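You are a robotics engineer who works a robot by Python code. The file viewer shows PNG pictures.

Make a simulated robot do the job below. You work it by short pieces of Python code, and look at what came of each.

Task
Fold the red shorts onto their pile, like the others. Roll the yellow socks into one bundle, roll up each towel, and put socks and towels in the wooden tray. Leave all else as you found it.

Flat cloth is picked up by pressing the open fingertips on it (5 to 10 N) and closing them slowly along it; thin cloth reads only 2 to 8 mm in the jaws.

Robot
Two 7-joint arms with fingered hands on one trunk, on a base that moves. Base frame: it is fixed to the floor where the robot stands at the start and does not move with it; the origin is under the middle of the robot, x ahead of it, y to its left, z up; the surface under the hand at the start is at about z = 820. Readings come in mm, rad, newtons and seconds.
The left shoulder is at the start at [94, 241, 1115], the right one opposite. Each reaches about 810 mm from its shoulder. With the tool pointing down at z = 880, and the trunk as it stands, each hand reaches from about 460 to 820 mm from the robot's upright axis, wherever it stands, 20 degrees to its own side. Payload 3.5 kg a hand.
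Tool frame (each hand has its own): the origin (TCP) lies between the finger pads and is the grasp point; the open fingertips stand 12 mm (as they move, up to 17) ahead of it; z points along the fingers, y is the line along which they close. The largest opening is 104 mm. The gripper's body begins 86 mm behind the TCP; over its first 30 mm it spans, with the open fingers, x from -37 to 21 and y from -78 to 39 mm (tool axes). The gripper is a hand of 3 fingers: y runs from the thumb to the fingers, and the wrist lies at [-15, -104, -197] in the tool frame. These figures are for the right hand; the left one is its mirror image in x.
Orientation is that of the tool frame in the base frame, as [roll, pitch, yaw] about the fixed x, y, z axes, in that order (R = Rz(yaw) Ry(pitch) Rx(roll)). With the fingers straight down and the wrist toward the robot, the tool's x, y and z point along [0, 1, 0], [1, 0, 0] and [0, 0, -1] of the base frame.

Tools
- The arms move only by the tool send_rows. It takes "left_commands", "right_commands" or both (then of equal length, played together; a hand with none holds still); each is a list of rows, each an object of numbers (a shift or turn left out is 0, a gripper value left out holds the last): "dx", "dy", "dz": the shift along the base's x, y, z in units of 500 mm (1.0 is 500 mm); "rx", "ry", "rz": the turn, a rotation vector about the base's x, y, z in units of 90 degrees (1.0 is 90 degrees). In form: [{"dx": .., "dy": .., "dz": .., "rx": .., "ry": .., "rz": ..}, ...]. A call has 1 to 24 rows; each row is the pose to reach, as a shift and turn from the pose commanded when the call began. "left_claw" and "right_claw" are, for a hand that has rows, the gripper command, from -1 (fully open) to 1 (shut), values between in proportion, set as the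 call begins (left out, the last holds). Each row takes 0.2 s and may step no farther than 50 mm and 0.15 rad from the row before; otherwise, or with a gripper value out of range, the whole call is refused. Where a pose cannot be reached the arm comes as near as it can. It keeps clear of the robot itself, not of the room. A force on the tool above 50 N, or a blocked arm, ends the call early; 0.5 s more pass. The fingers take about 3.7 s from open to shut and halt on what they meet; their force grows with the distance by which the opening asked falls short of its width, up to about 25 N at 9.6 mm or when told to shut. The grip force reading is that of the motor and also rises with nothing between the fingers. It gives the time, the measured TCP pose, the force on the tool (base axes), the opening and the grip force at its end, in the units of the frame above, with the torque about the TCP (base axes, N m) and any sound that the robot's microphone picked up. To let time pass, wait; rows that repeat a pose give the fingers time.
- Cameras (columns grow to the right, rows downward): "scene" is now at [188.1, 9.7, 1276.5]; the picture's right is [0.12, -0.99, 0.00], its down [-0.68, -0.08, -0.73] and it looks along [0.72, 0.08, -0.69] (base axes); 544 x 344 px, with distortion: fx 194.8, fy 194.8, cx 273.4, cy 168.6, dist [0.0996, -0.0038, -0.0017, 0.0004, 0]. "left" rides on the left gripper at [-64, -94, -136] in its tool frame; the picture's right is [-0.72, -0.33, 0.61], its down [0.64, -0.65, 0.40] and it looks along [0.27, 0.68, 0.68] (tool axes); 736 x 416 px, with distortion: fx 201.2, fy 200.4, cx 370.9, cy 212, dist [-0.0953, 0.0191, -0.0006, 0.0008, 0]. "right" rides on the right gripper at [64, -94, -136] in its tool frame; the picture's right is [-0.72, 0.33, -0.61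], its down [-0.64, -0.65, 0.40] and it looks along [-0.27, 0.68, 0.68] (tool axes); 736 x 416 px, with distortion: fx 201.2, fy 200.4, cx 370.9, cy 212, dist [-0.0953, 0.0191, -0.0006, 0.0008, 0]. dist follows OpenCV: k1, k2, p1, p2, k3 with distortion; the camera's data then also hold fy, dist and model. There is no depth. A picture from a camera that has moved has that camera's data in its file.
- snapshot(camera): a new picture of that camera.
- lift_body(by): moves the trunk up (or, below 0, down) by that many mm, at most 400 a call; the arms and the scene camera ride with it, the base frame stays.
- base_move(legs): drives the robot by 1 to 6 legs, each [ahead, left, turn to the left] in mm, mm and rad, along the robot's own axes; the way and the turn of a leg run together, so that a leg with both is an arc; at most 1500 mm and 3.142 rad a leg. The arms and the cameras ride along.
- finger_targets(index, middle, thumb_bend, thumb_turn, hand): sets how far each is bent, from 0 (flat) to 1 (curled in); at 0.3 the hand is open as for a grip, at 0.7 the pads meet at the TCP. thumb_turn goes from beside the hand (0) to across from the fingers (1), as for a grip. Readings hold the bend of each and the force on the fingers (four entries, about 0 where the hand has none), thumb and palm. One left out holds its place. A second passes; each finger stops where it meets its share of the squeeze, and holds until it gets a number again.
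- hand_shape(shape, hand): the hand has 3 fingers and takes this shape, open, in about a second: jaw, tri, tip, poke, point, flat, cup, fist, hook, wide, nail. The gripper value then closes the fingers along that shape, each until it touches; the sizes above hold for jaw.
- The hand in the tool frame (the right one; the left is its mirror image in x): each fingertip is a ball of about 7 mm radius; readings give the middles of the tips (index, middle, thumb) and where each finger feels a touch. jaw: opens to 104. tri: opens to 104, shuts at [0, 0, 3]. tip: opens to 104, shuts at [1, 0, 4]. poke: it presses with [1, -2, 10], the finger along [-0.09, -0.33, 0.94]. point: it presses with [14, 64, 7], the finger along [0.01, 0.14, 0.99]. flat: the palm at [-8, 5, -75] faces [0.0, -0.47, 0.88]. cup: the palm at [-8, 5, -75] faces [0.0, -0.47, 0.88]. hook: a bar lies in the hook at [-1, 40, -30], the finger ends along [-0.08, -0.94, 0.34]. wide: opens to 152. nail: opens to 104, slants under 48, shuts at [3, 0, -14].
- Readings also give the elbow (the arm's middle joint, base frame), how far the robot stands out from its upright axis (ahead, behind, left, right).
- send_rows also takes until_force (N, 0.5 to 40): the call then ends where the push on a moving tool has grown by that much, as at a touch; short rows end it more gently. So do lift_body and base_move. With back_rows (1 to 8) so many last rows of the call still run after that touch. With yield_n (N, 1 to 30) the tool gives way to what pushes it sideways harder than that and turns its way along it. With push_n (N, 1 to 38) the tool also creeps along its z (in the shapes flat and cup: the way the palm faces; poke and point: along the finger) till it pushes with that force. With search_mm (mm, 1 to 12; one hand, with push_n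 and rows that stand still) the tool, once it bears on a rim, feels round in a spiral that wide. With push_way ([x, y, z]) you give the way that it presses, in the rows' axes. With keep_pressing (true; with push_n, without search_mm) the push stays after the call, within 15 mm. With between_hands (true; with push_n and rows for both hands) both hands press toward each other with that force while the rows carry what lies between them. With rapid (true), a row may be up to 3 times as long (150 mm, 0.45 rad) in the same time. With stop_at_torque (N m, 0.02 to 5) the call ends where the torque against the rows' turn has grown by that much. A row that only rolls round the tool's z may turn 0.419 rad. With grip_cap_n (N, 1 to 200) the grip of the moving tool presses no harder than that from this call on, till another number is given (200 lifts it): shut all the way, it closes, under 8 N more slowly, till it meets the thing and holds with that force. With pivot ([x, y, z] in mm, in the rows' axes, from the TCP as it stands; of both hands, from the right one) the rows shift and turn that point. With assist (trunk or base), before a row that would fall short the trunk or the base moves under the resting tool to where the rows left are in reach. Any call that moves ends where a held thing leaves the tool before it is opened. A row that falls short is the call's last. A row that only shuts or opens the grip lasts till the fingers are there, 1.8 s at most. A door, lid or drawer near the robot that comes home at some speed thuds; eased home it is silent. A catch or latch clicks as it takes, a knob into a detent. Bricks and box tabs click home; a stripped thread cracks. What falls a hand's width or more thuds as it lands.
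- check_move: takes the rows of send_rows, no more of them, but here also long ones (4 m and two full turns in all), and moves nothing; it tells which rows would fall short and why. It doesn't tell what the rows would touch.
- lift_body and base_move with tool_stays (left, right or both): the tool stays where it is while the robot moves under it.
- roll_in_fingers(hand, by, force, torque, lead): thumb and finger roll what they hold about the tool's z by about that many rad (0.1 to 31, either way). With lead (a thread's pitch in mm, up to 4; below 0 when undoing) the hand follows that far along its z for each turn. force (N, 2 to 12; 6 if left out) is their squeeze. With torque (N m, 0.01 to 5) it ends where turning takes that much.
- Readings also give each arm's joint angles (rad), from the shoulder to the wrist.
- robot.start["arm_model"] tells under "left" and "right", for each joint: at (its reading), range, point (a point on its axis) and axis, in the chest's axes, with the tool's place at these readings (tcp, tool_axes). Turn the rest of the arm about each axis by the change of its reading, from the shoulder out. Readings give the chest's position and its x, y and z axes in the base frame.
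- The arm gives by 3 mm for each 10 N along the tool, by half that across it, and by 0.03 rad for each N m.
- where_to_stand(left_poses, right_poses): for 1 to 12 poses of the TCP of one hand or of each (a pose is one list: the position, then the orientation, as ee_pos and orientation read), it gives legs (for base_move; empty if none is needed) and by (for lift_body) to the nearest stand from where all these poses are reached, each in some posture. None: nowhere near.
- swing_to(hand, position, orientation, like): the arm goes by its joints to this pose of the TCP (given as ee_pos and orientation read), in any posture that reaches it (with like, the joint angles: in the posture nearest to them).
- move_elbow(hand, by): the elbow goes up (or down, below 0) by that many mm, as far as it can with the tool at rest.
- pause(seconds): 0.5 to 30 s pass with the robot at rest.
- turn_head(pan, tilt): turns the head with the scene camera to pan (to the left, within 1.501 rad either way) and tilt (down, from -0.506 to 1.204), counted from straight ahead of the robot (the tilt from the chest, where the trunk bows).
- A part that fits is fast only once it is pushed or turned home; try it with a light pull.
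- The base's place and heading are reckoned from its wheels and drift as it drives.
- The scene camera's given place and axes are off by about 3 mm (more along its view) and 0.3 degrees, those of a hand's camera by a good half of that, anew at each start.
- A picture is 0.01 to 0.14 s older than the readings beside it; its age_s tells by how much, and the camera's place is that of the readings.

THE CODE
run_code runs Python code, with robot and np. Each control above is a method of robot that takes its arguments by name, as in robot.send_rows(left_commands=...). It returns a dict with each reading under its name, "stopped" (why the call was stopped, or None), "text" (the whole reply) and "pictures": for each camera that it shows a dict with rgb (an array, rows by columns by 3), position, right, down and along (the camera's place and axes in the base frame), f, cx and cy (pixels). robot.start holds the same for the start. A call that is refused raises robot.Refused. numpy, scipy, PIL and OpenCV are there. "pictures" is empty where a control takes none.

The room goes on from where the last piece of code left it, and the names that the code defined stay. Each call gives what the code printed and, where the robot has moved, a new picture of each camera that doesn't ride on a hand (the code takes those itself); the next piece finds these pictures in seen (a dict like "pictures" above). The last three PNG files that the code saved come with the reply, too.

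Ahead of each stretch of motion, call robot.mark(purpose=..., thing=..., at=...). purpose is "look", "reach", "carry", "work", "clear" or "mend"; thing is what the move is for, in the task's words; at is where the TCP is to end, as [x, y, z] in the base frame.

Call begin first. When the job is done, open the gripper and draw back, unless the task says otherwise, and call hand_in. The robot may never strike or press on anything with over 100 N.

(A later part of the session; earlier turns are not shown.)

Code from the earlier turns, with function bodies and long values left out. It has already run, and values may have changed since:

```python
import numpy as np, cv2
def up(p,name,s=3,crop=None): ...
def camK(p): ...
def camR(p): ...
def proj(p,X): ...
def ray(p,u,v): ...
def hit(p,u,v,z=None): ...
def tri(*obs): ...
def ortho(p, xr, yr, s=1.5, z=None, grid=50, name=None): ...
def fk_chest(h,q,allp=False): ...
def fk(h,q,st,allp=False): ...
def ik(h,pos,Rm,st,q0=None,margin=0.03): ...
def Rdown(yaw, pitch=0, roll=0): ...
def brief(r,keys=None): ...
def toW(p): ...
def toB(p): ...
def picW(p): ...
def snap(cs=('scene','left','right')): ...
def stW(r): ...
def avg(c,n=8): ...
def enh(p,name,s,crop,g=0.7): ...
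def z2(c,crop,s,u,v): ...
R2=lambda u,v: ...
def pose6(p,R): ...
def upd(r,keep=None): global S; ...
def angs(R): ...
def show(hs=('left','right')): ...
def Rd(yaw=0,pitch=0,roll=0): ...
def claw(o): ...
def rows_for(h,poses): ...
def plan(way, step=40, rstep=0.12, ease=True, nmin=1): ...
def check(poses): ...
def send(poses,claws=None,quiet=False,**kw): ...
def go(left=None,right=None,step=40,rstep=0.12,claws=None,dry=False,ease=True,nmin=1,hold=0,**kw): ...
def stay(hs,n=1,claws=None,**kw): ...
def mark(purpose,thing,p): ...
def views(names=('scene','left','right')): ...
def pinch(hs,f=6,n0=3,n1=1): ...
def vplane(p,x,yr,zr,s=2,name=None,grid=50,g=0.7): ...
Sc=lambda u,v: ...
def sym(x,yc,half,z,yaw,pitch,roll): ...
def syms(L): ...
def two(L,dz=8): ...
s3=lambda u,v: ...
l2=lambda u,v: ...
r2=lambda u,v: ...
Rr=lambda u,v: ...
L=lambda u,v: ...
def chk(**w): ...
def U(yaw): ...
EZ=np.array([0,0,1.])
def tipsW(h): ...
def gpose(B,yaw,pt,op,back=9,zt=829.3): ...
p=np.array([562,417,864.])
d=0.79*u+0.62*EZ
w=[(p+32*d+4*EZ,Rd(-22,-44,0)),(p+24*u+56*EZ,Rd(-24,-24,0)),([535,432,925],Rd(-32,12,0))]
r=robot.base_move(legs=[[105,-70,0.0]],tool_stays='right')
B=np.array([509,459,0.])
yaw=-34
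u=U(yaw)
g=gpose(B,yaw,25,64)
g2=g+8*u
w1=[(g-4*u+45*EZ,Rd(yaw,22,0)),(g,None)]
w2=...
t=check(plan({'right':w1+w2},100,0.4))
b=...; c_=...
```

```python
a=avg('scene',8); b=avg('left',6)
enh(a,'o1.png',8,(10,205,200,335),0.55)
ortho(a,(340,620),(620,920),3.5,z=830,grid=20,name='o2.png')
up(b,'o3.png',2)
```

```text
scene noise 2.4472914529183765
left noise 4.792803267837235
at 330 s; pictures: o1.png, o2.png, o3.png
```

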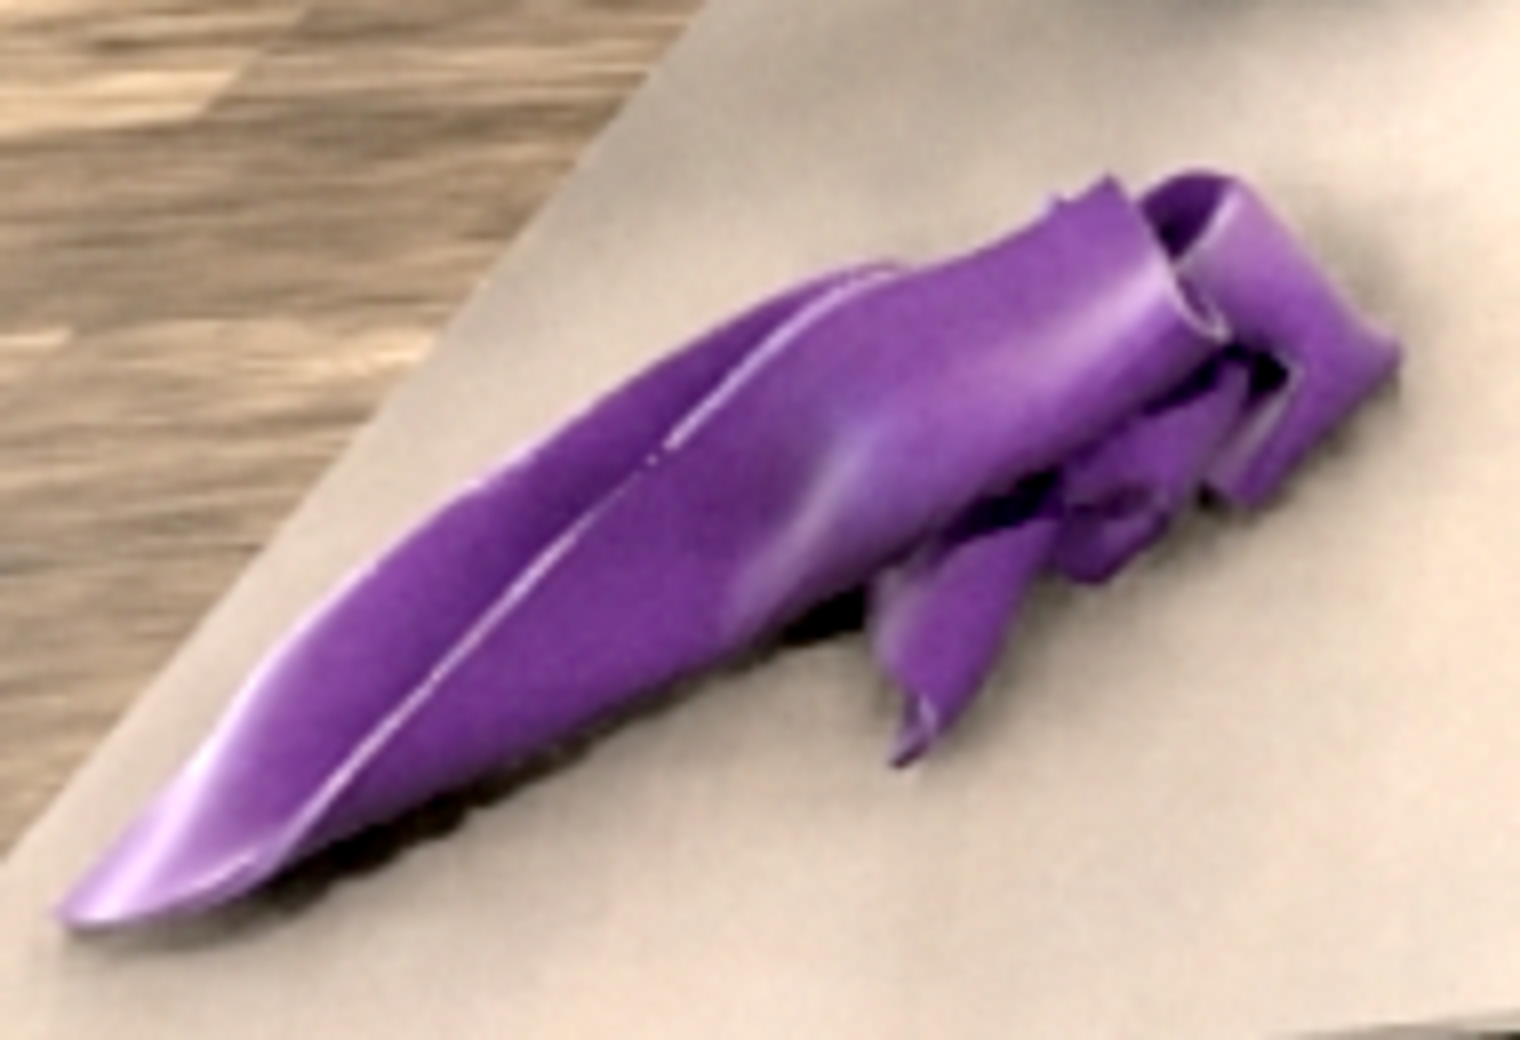

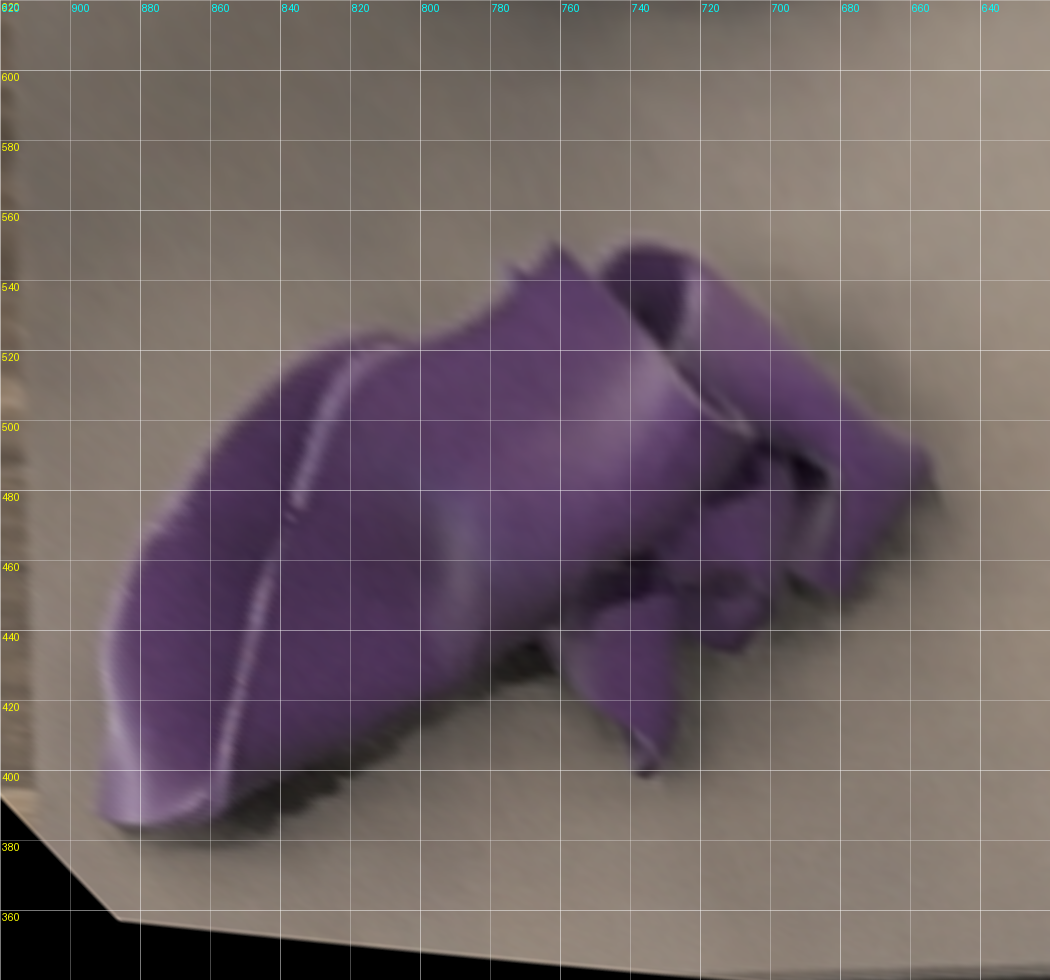

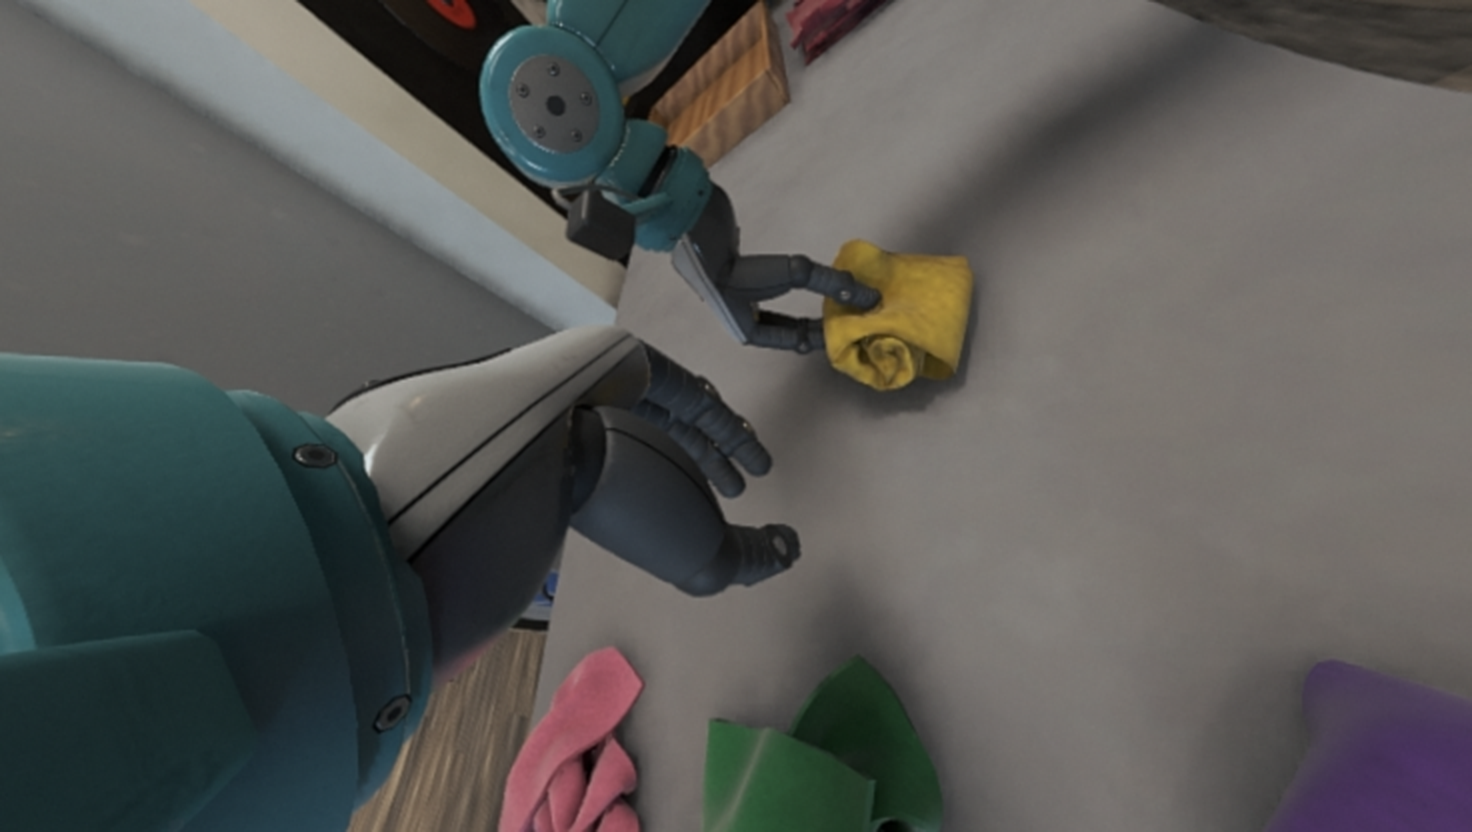

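```python
a0=avg('scene',4)
w=[([515,748,945],Rd(-78,0,0))]
t=chk(left=w); print(t[:300] if 'short' in t else 'ok')
mark('reach','purple towel',[505,745,860])
go(left=w,claws={'left':62},step=30)
a=avg('scene',6); b=avg('left',6)
enh(b,'o1.png',4,(230,130,560,400),0.5)
enh(a,'o2.png',8,(10,195,200,335),0.55)
```

```text
scene noise 2.4407756925444595
ok
t 331.9 stopped None base [ 8.1850e+01  4.5628e+02 -2.0000e-02] chest [ 157.  456. 1124.] {}
  left [514.4 747.5 944.8] ypr [-78.   0.   0.] F [-0.1 -0.   0.4] open 60.3 grip 0.0 ff [0.0, 0.0, 0.0, 0.0, 0.0, 0.0]
  >> left joints allow a turn about the tool's z of: [2.618, -1.396]
scene noise 2.441155095759234
left noise 4.688028018743032
at 332 s; pictures: scene, o1.png, o2.png
```

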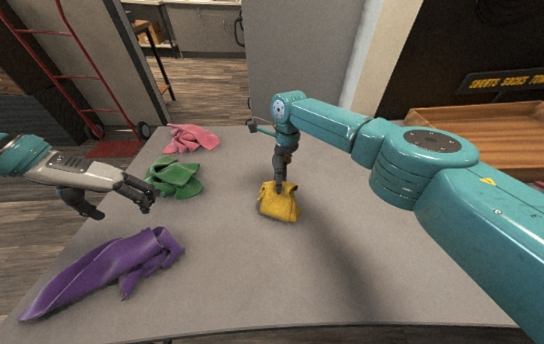

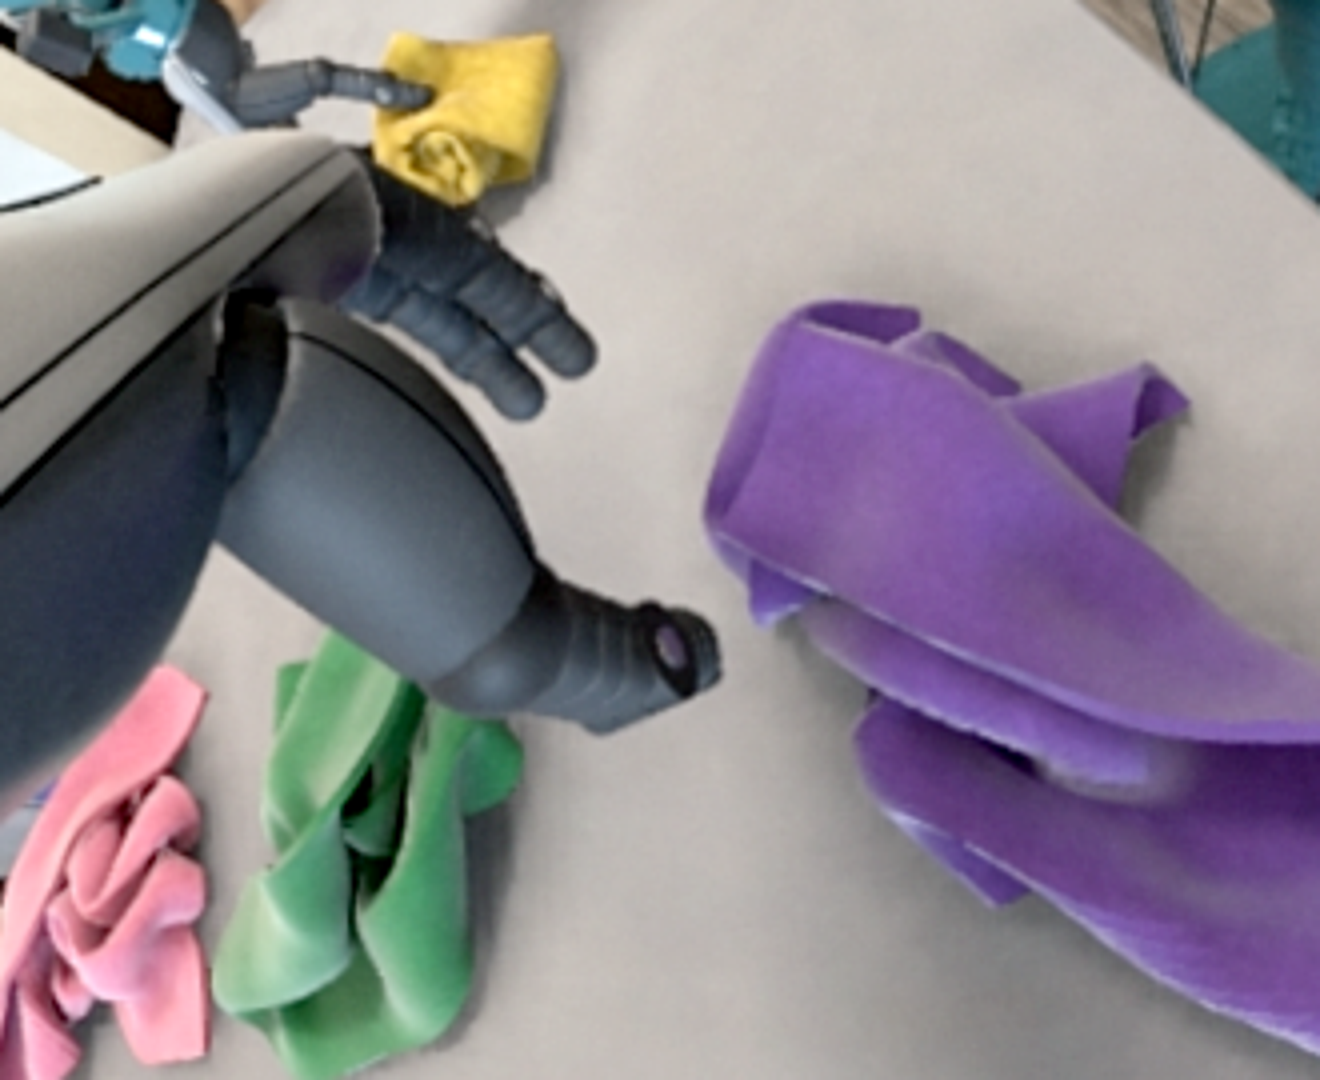

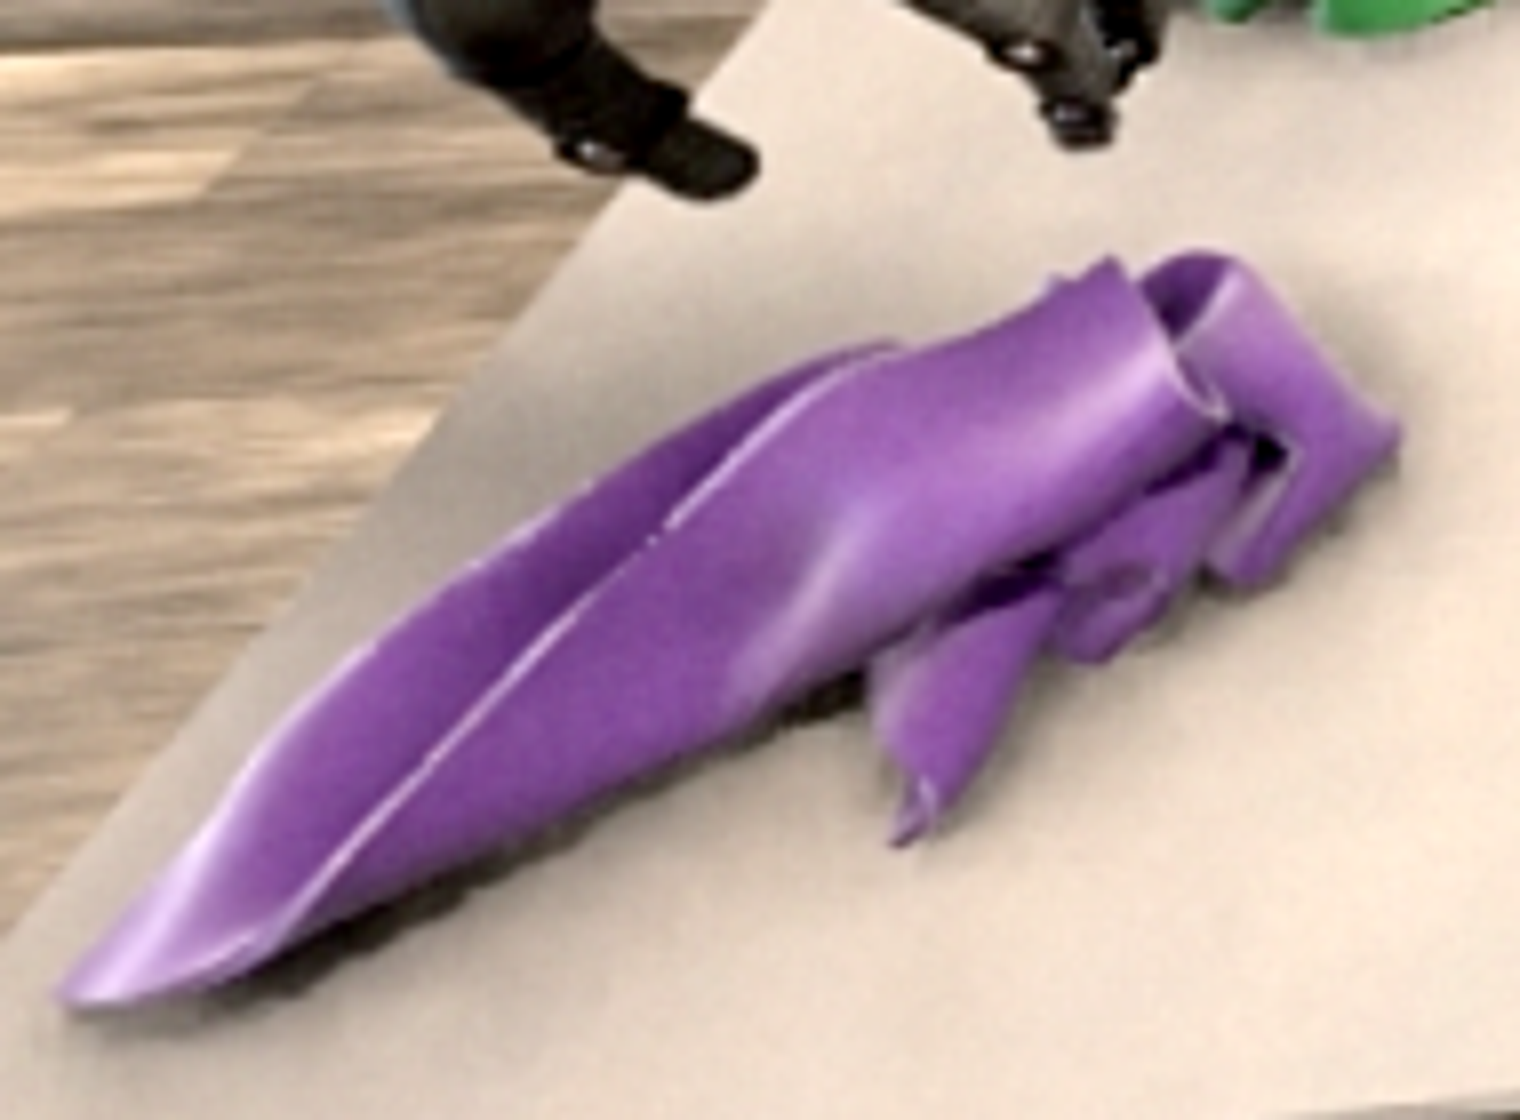

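```python
def T(pa,ca,sa,ua,pb,cb,sb,ub):
    return tri((pa,ca[0]+(ua[0]+.5)/sa-.5,ca[1]+(ua[1]+.5)/sa-.5),(pb,cb[0]+(ub[0]+.5)/sb-.5,cb[1]+(ub[1]+.5)/sb-.5))
for nm,ua,ub in (('top',(1109,258),(712,528)),('small',(1055,277),(762,625)),('near',(893,845),(1190,403)),('hemfold',(1225,412),(800,318))):
    print(nm,T(a,(10,195),8,ua,b,(230,130),4,ub))
for z in (860,870,880):
    ortho(a,(440,580),(680,840),4,z=z,grid=20,name='t_a%d.png'%z); ortho(b,(440,580),(680,840),4,z=z,grid=20,name='t_b%d.png'%z)
from PIL import Image
def brighten(im,g=0.55): 
    x=np.asarray(im.convert('RGB')).astype(float)/255; return Image.fromarray((np.clip(x**g,0,1)*255).astype(np.uint8))
def sheet(names,cols,out,g=0.6):
    ims=[brighten(Image.open(n),g) for n in names]; w,h=ims[0].size
    S_=Image.new('RGB',(w*cols,h*((len(ims)+cols-1)//cols)))
    for i,im in enumerate(ims): S_.paste(im,((i%cols)*w,(i//cols)*h))
    S_.save(out)
sheet(['t_a860.png','t_a870.png','t_a880.png','t_b860.png','t_b870.png','t_b880.png'],3,'o1.png')
```

```text
top (array([524.3, 733.7, 869.7]), [0.2, 0.2])
small (array([528.6, 759.1, 849.9]), [2.3, 2.3])
near (array([397.5, 741.4, 825.3]), [2.4, 2.4])
hemfold (array([476.1, 683.5, 870.3]), [1.1, 1.1])
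at 332 s; pictures: t_a880.png, t_b880.png, o1.png
```

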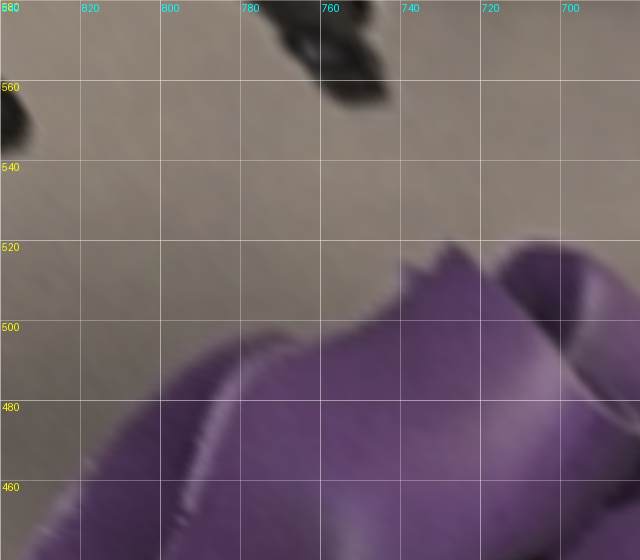

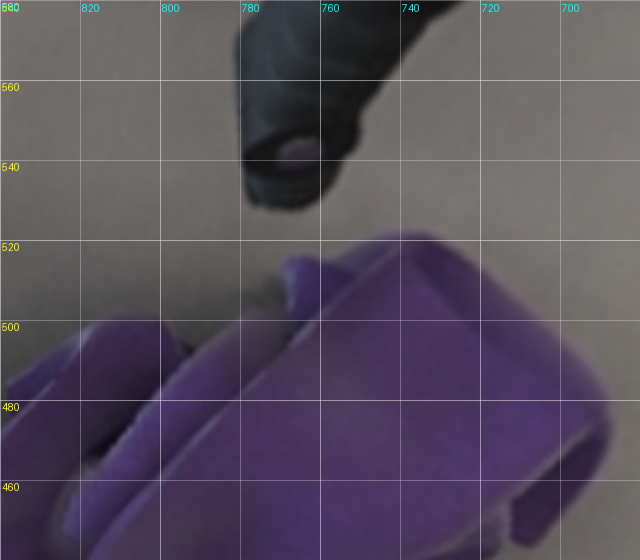

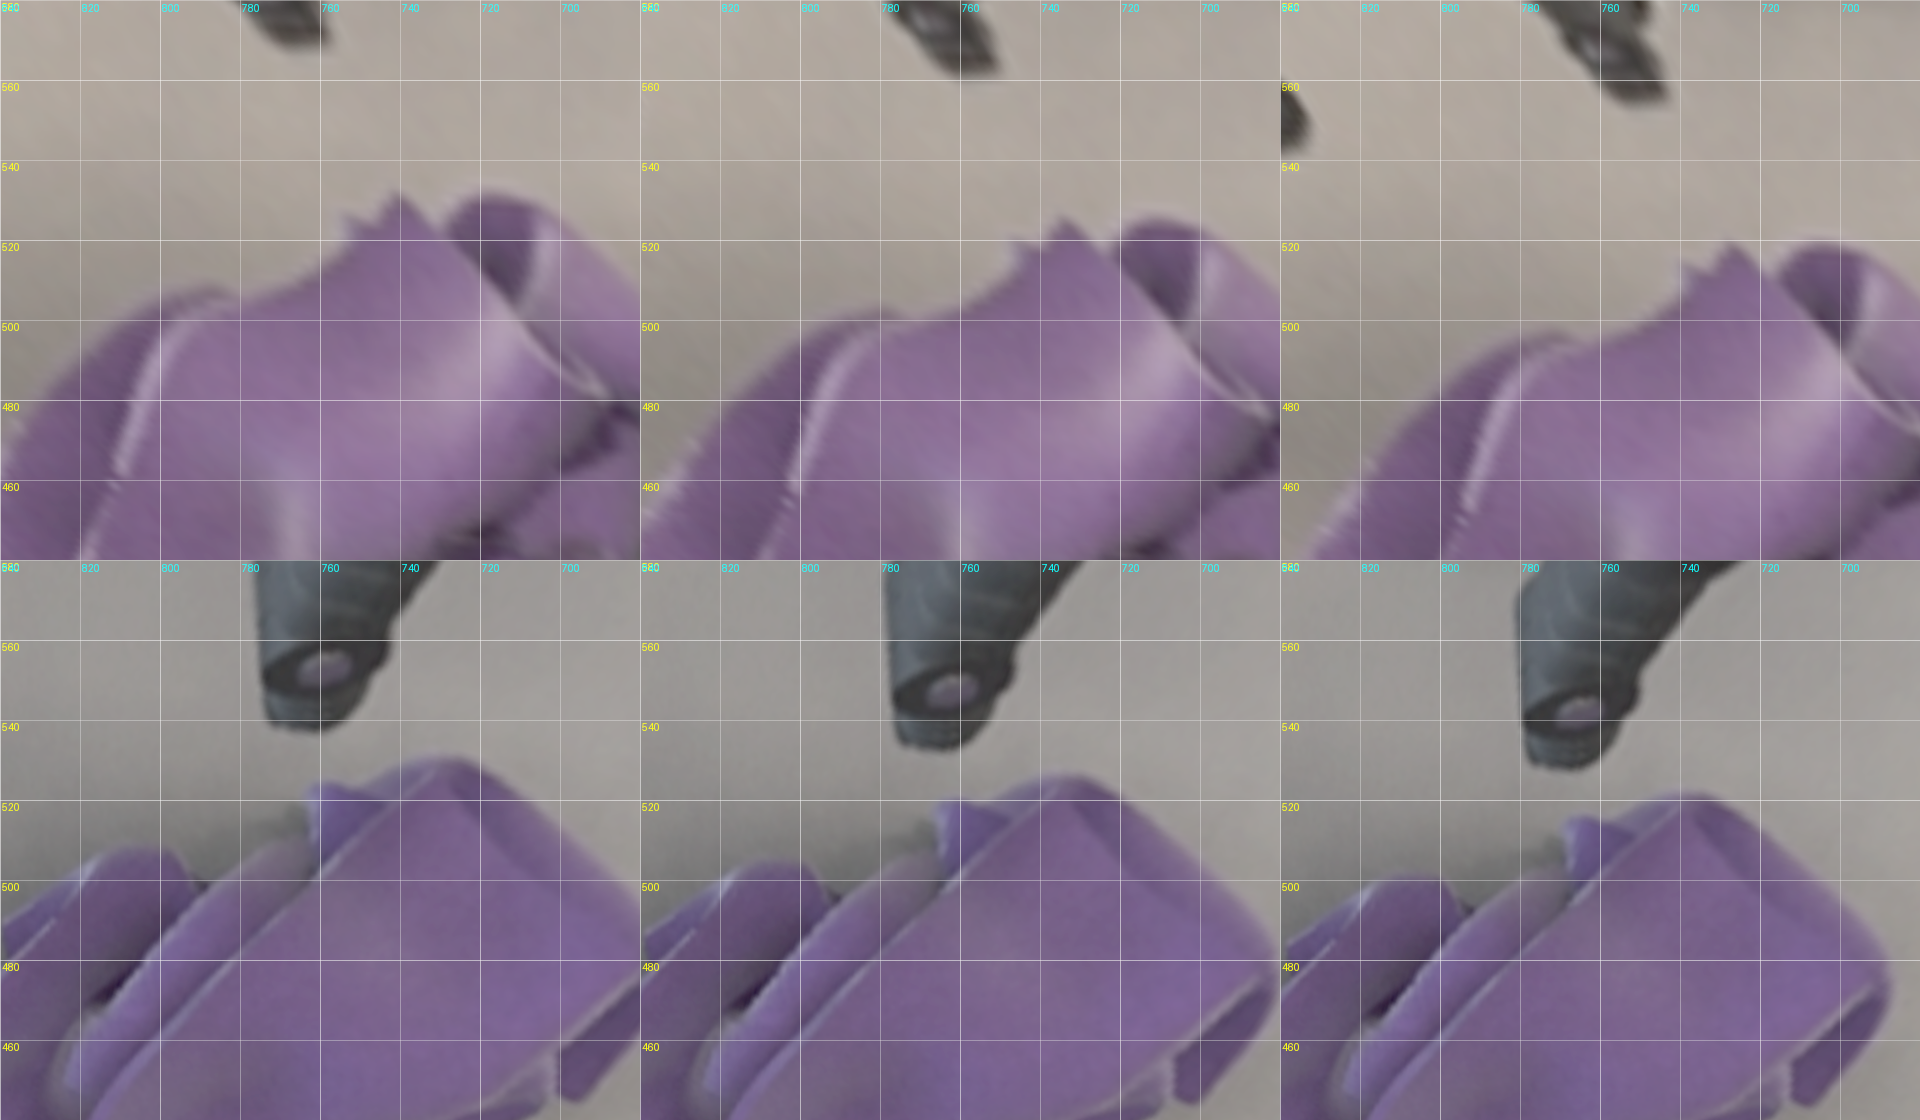

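```python
ortho(a,(370,490),(680,800),5,z=828,grid=10,name='t1.png'); ortho(b,(370,490),(680,800),5,z=828,grid=10,name='t2.png')
ortho(a,(370,490),(680,800),5,z=840,grid=10,name='t3.png'); ortho(b,(370,490),(680,800),5,z=840,grid=10,name='t4.png')
sheet(['t1.png','t2.png','t3.png','t4.png'],2,'o1.png')
for yaw in (-90,-75):
    t=chk(left=[([416,741,880],Rd(yaw,0,0)),([416,741,832],None),([480,700,1200],Rd(-45,30,0))]); print(t[:400] if 'short' in t else 'ok')
```

```text
ok
ok
at 332 s; pictures: scene, t3.png, t4.png, o1.png
```

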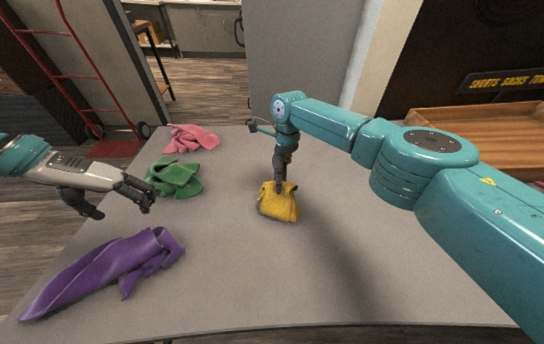

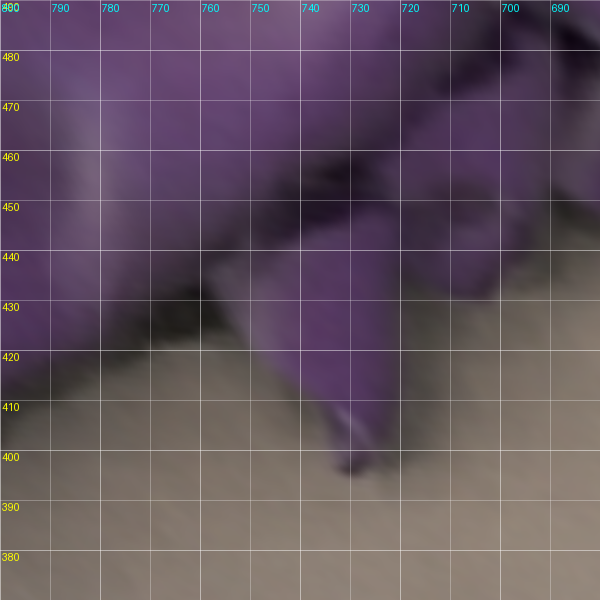

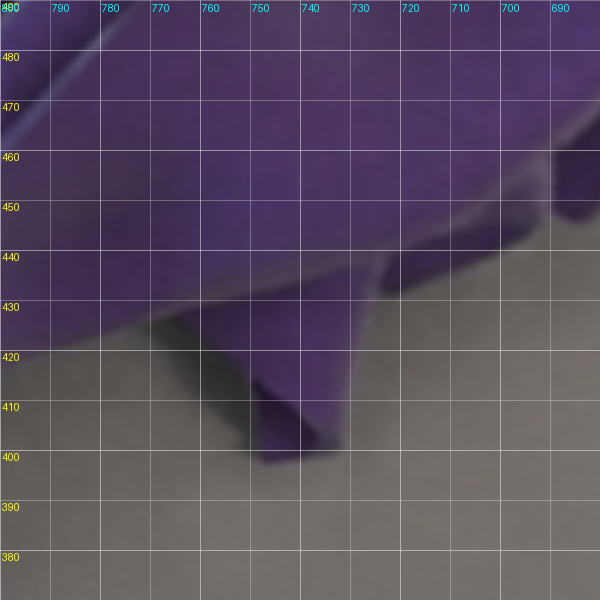

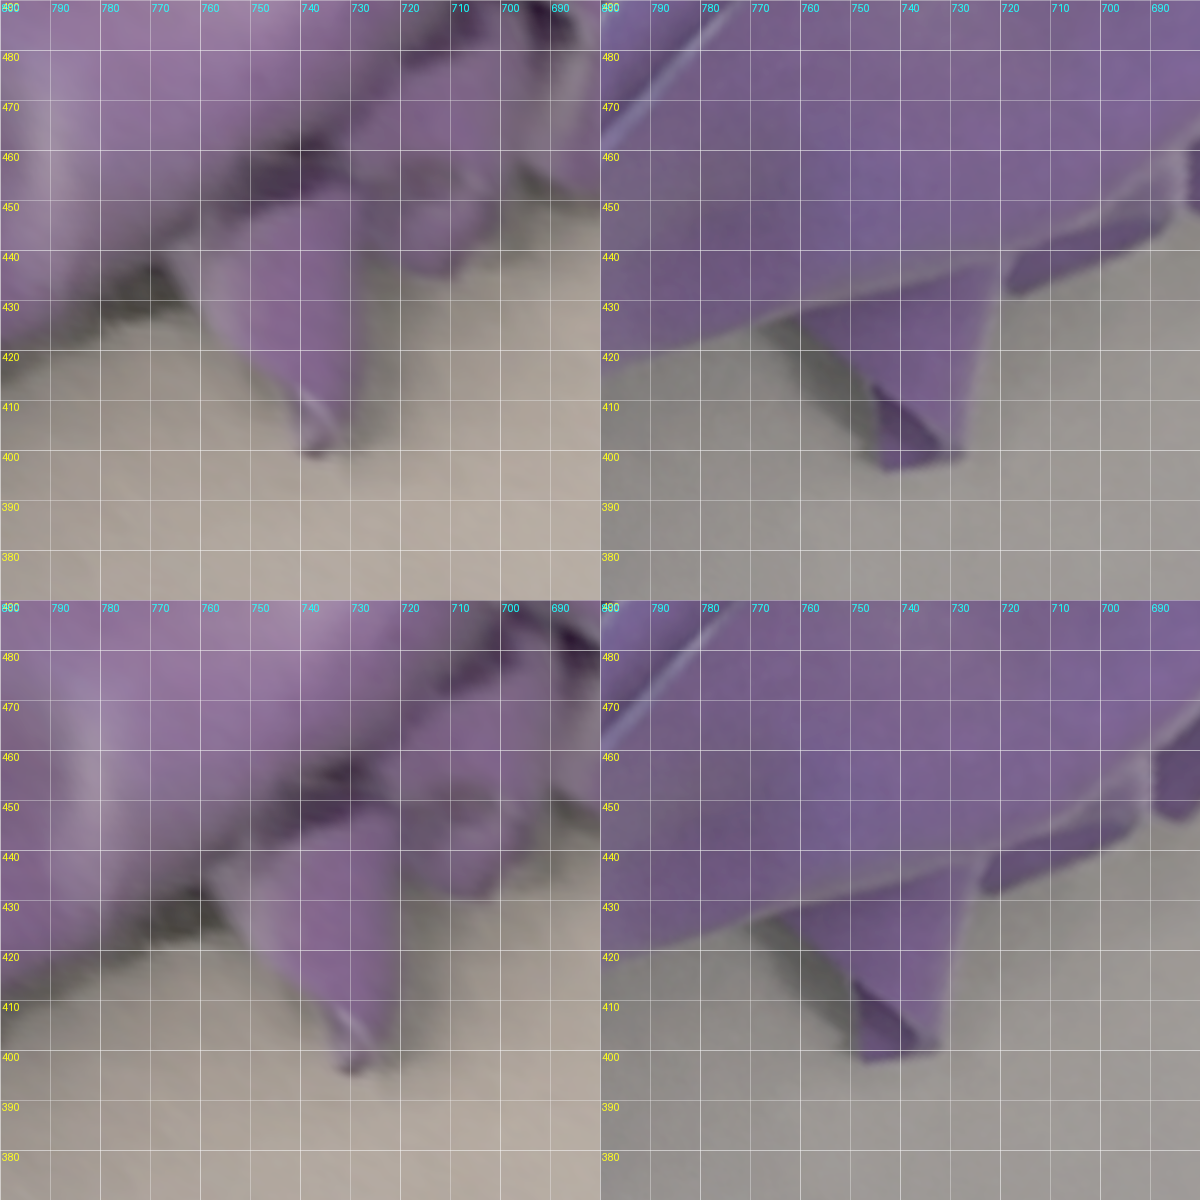

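```python
w=[([535,738,915],Rd(-30,-40,0)),([533,734,884],Rd(-5,-60,0))]
w2=[([502,734,883],None)]
t=chk(left=w+w2); print(t[:400] if 'short' in t else 'ok')
if 'short' not in t:
    mark('reach','purple towel',[500,734,878])
    go(left=w,claws={'left':32},step=20)
    a=avg('scene',4); b=avg('left',5)
    enh(b,'o1.png',5,(280,130,560,360),0.5)
    enh(a,'o2.png',9,(60,175,220,305),0.55)
    print(tipsW('left'))
```

```text
ok
t 335.3 stopped None base [ 8.1850e+01  4.5628e+02 -2.0000e-02] chest [ 157.  456. 1123.] {}
  left [532.8 734.4 884.5] ypr [ -5. -60.   0.] F [0.  0.5 3.6] open 31.2 grip 0.0 ff [0.0, 0.0, 0.1, 0.0, 0.0, 0.1]
  >> left joints allow a turn about the tool's z of: [1.396, -1.396]
scene noise 2.4436167635658914
left noise 2.5602104671822743
[[540.69937477 728.52343899 863.11280891]
 [541.75134794 744.8928285  862.4674876 ]
 [518.7623584  735.78500966 903.13988605]]
at 335 s; pictures: scene, o1.png, o2.png
```

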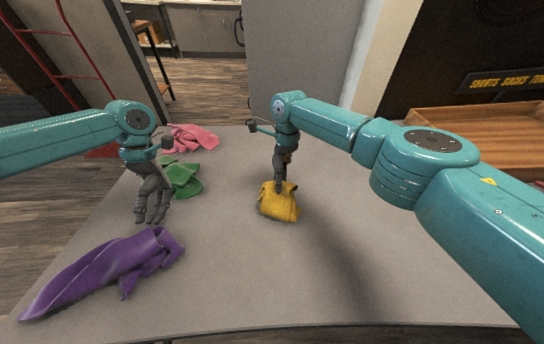

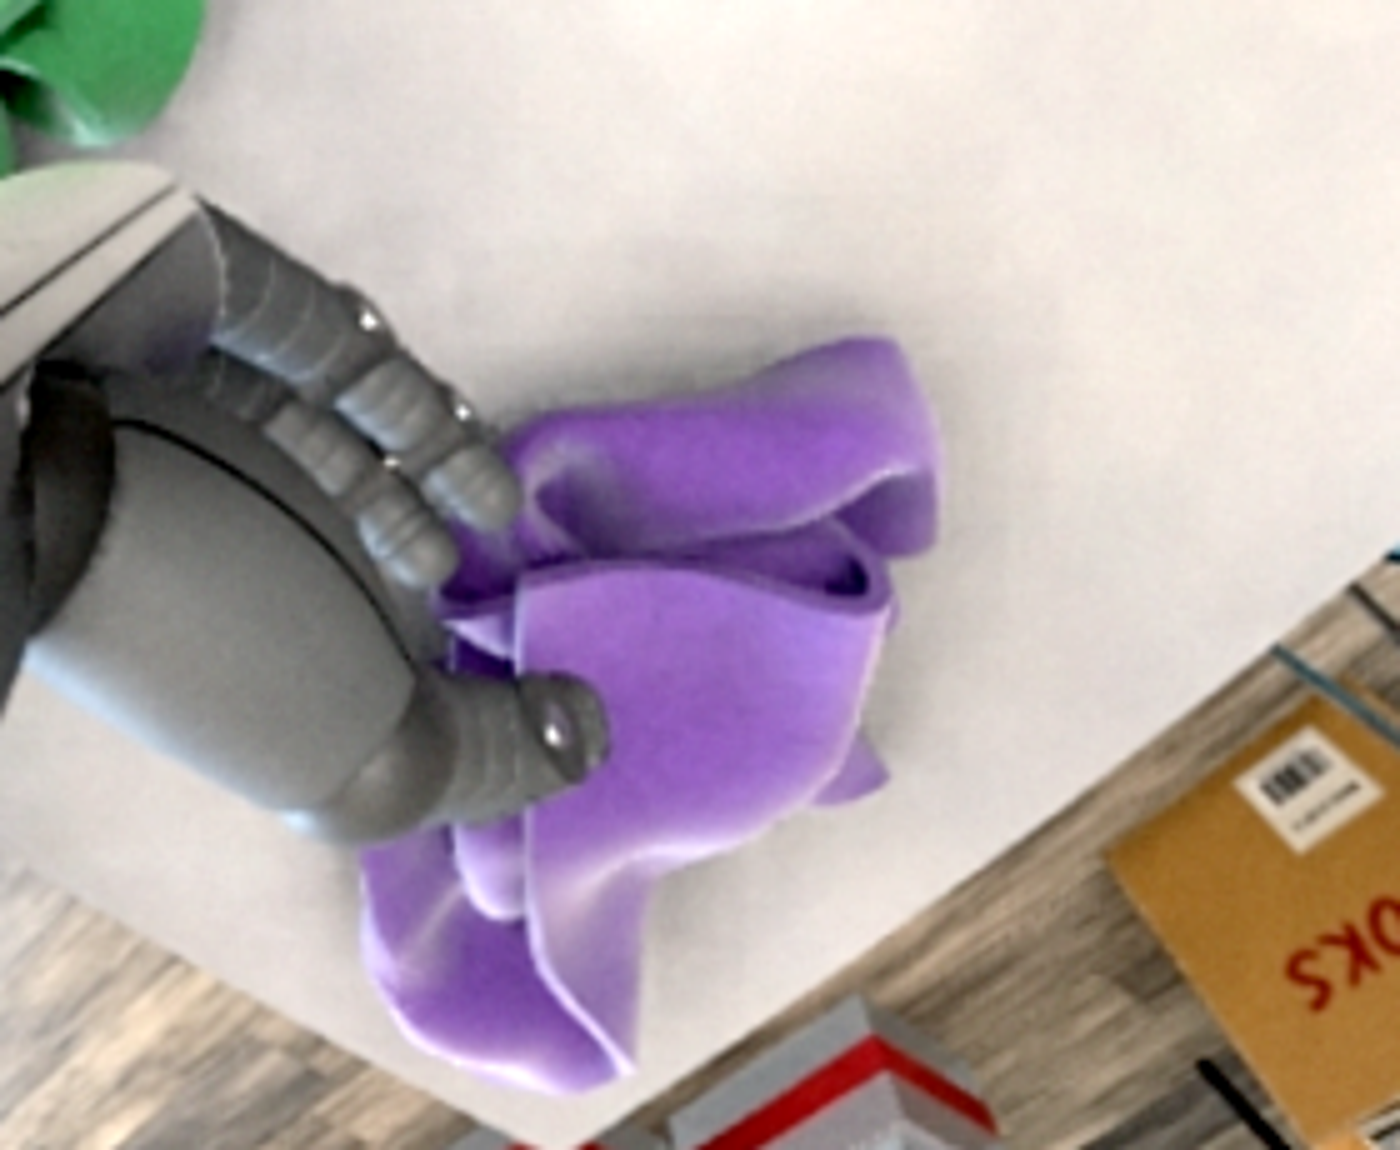

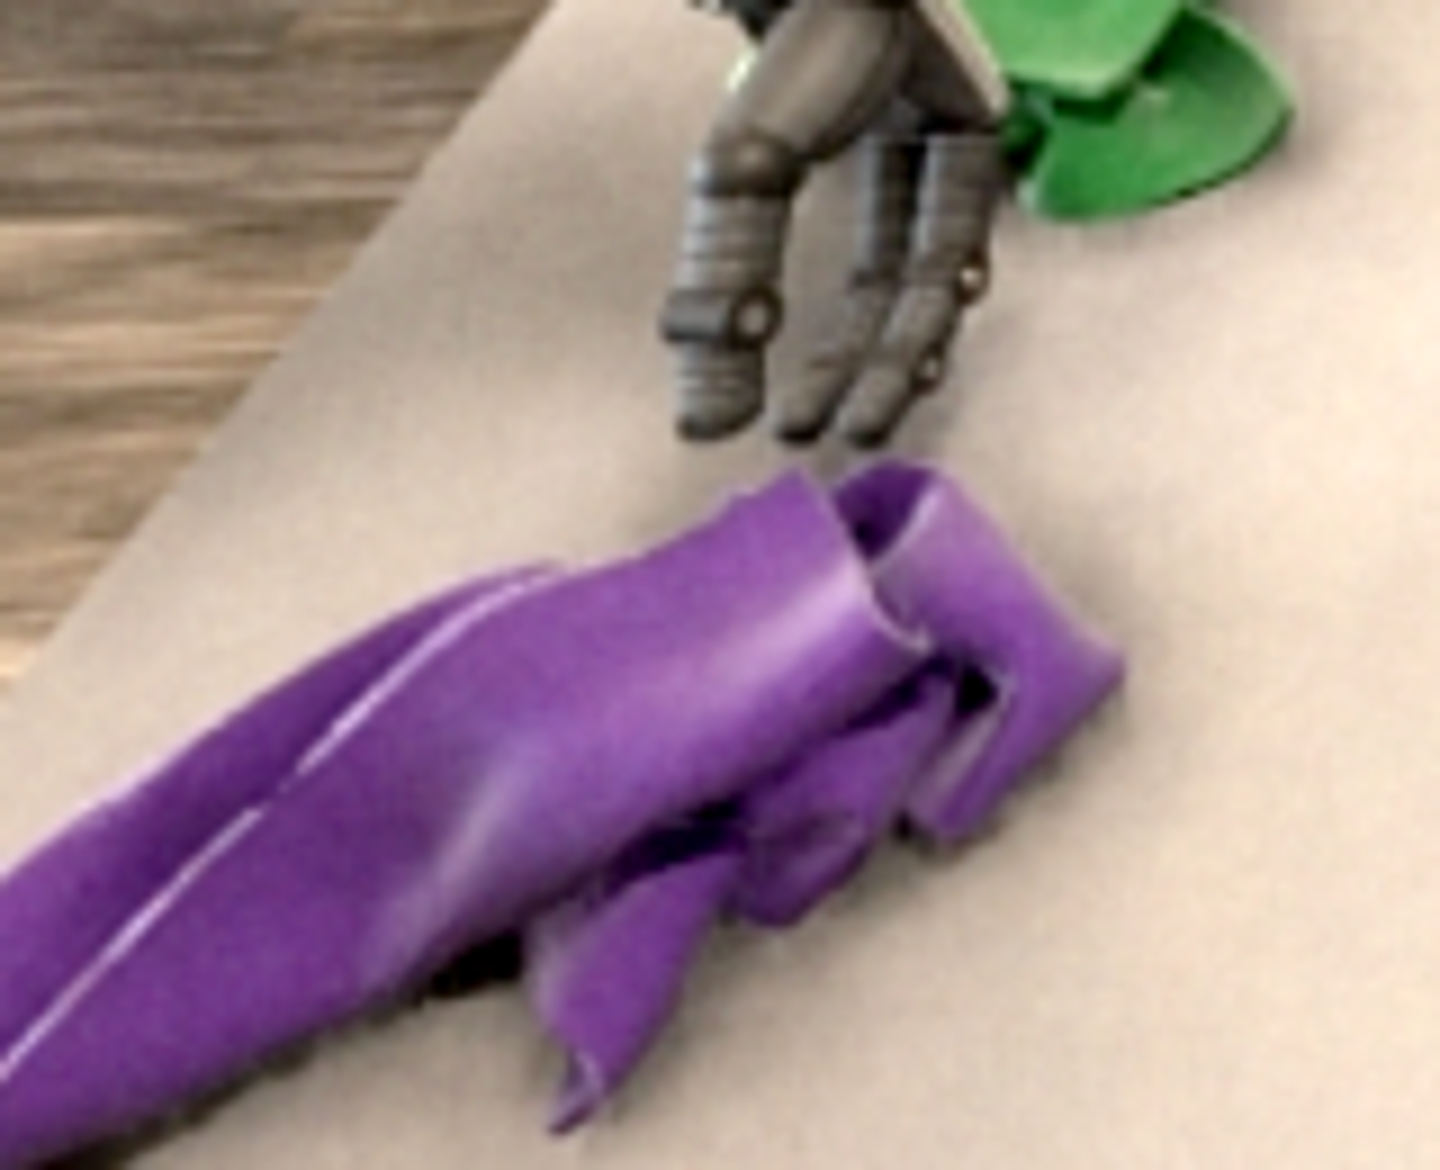

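```python
c,e=T(a,(60,175),9,(799,472),b,(280,130),5,(520,580)); print(c,e)
zt=c[2]-9+21.5
go(left=[([524,734,zt],None),([500,734,zt],None)],step=8,quiet=True)
b=avg('left',3); enh(b,'o1.png',5,(280,130,560,360),0.5)
print(tipsW('left'))
```

```text
[525.6 734.4 866.8] [0.3, 0.3]
left noise 1.9602646843645486
[[508.25517703 728.57458601 857.82951757]
 [509.35753999 744.940634   857.18355393]
 [486.26033608 735.90887073 897.81157904]]
at 337 s; pictures: scene, o1.png
```

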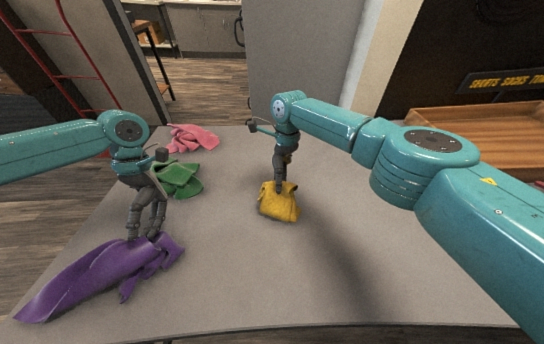

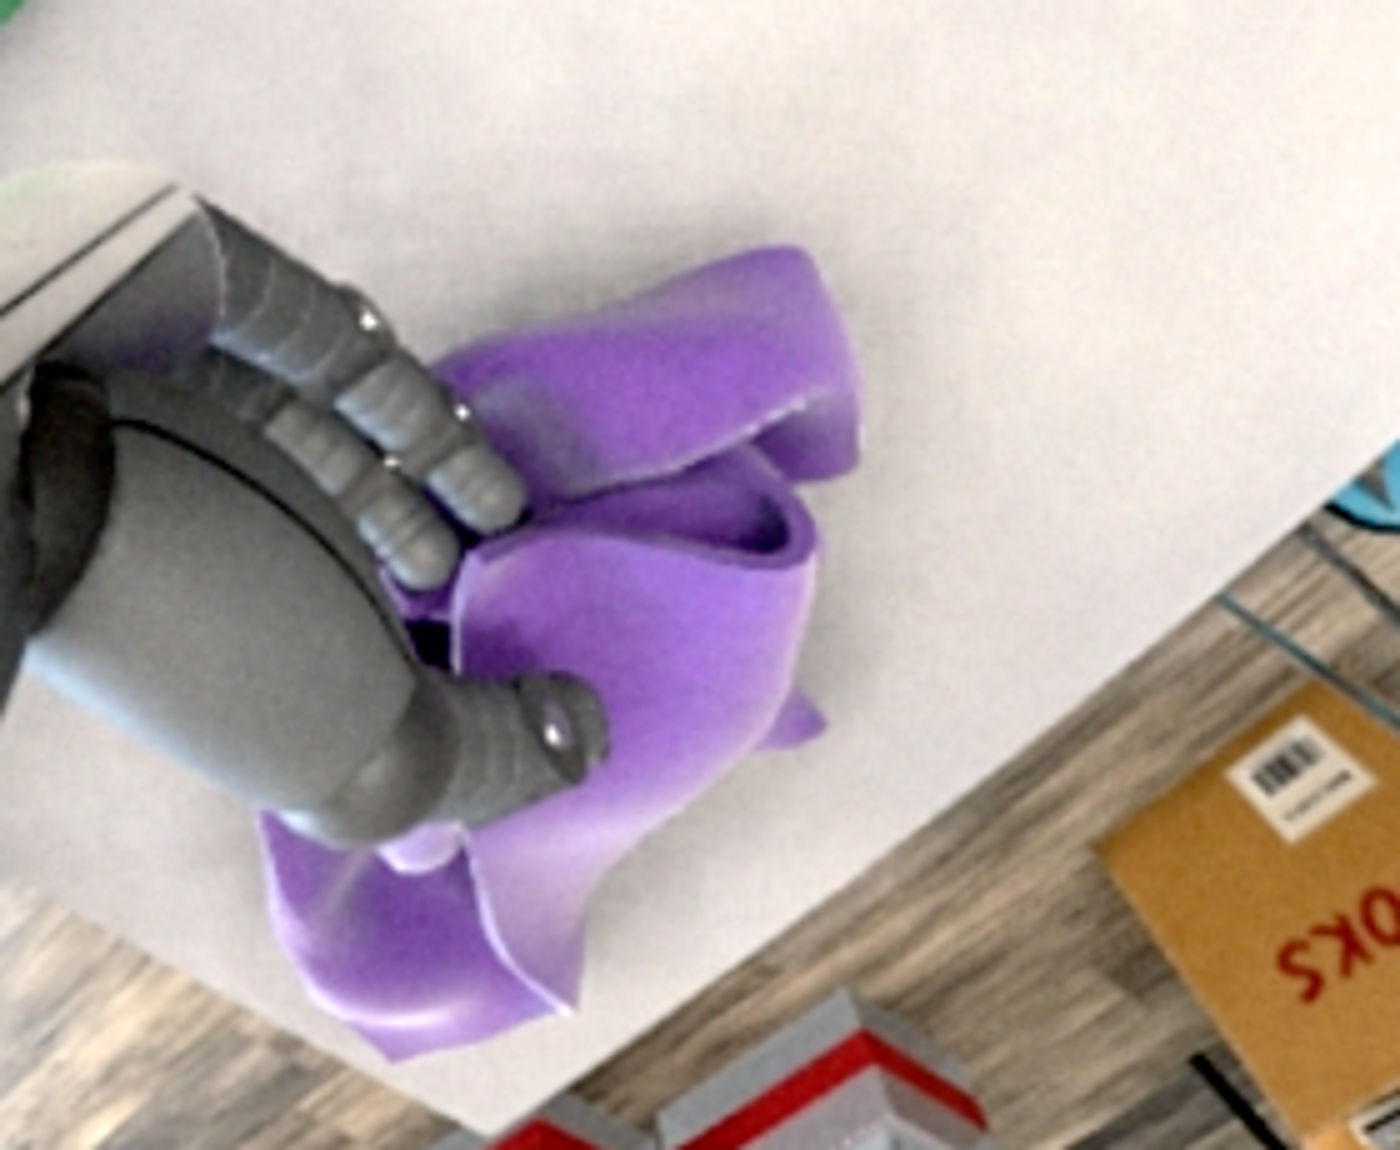

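```python
a=avg('scene',8); enh(a,'o2.png',16,(105,205,195,285),0.55)
b=avg('left',5); enh(b,'o1.png',12,(335,200,445,300),0.5)
for p_ in tipsW('left'):
    print(np.round(p_), (np.array(proj(a,p_)).ravel()[:2]-[105,205]+.5)*16, (np.array(proj(b,p_)).ravel()[:2]-[335,200]+.5)*12)
```

```text
scene noise 2.4468212066803465
left noise 5.950857241151059
[508. 729. 858.] [714.9803452  505.85746444] [496.15581188 376.15683125]
[509. 745. 857.] [594.85140883 507.04892828] [352.02574757 498.5039486 ]
[486. 736. 898.] [430.90723679 517.40036037] [668.24683018 910.04155157]
at 337 s; pictures: o2.png, o1.png
```

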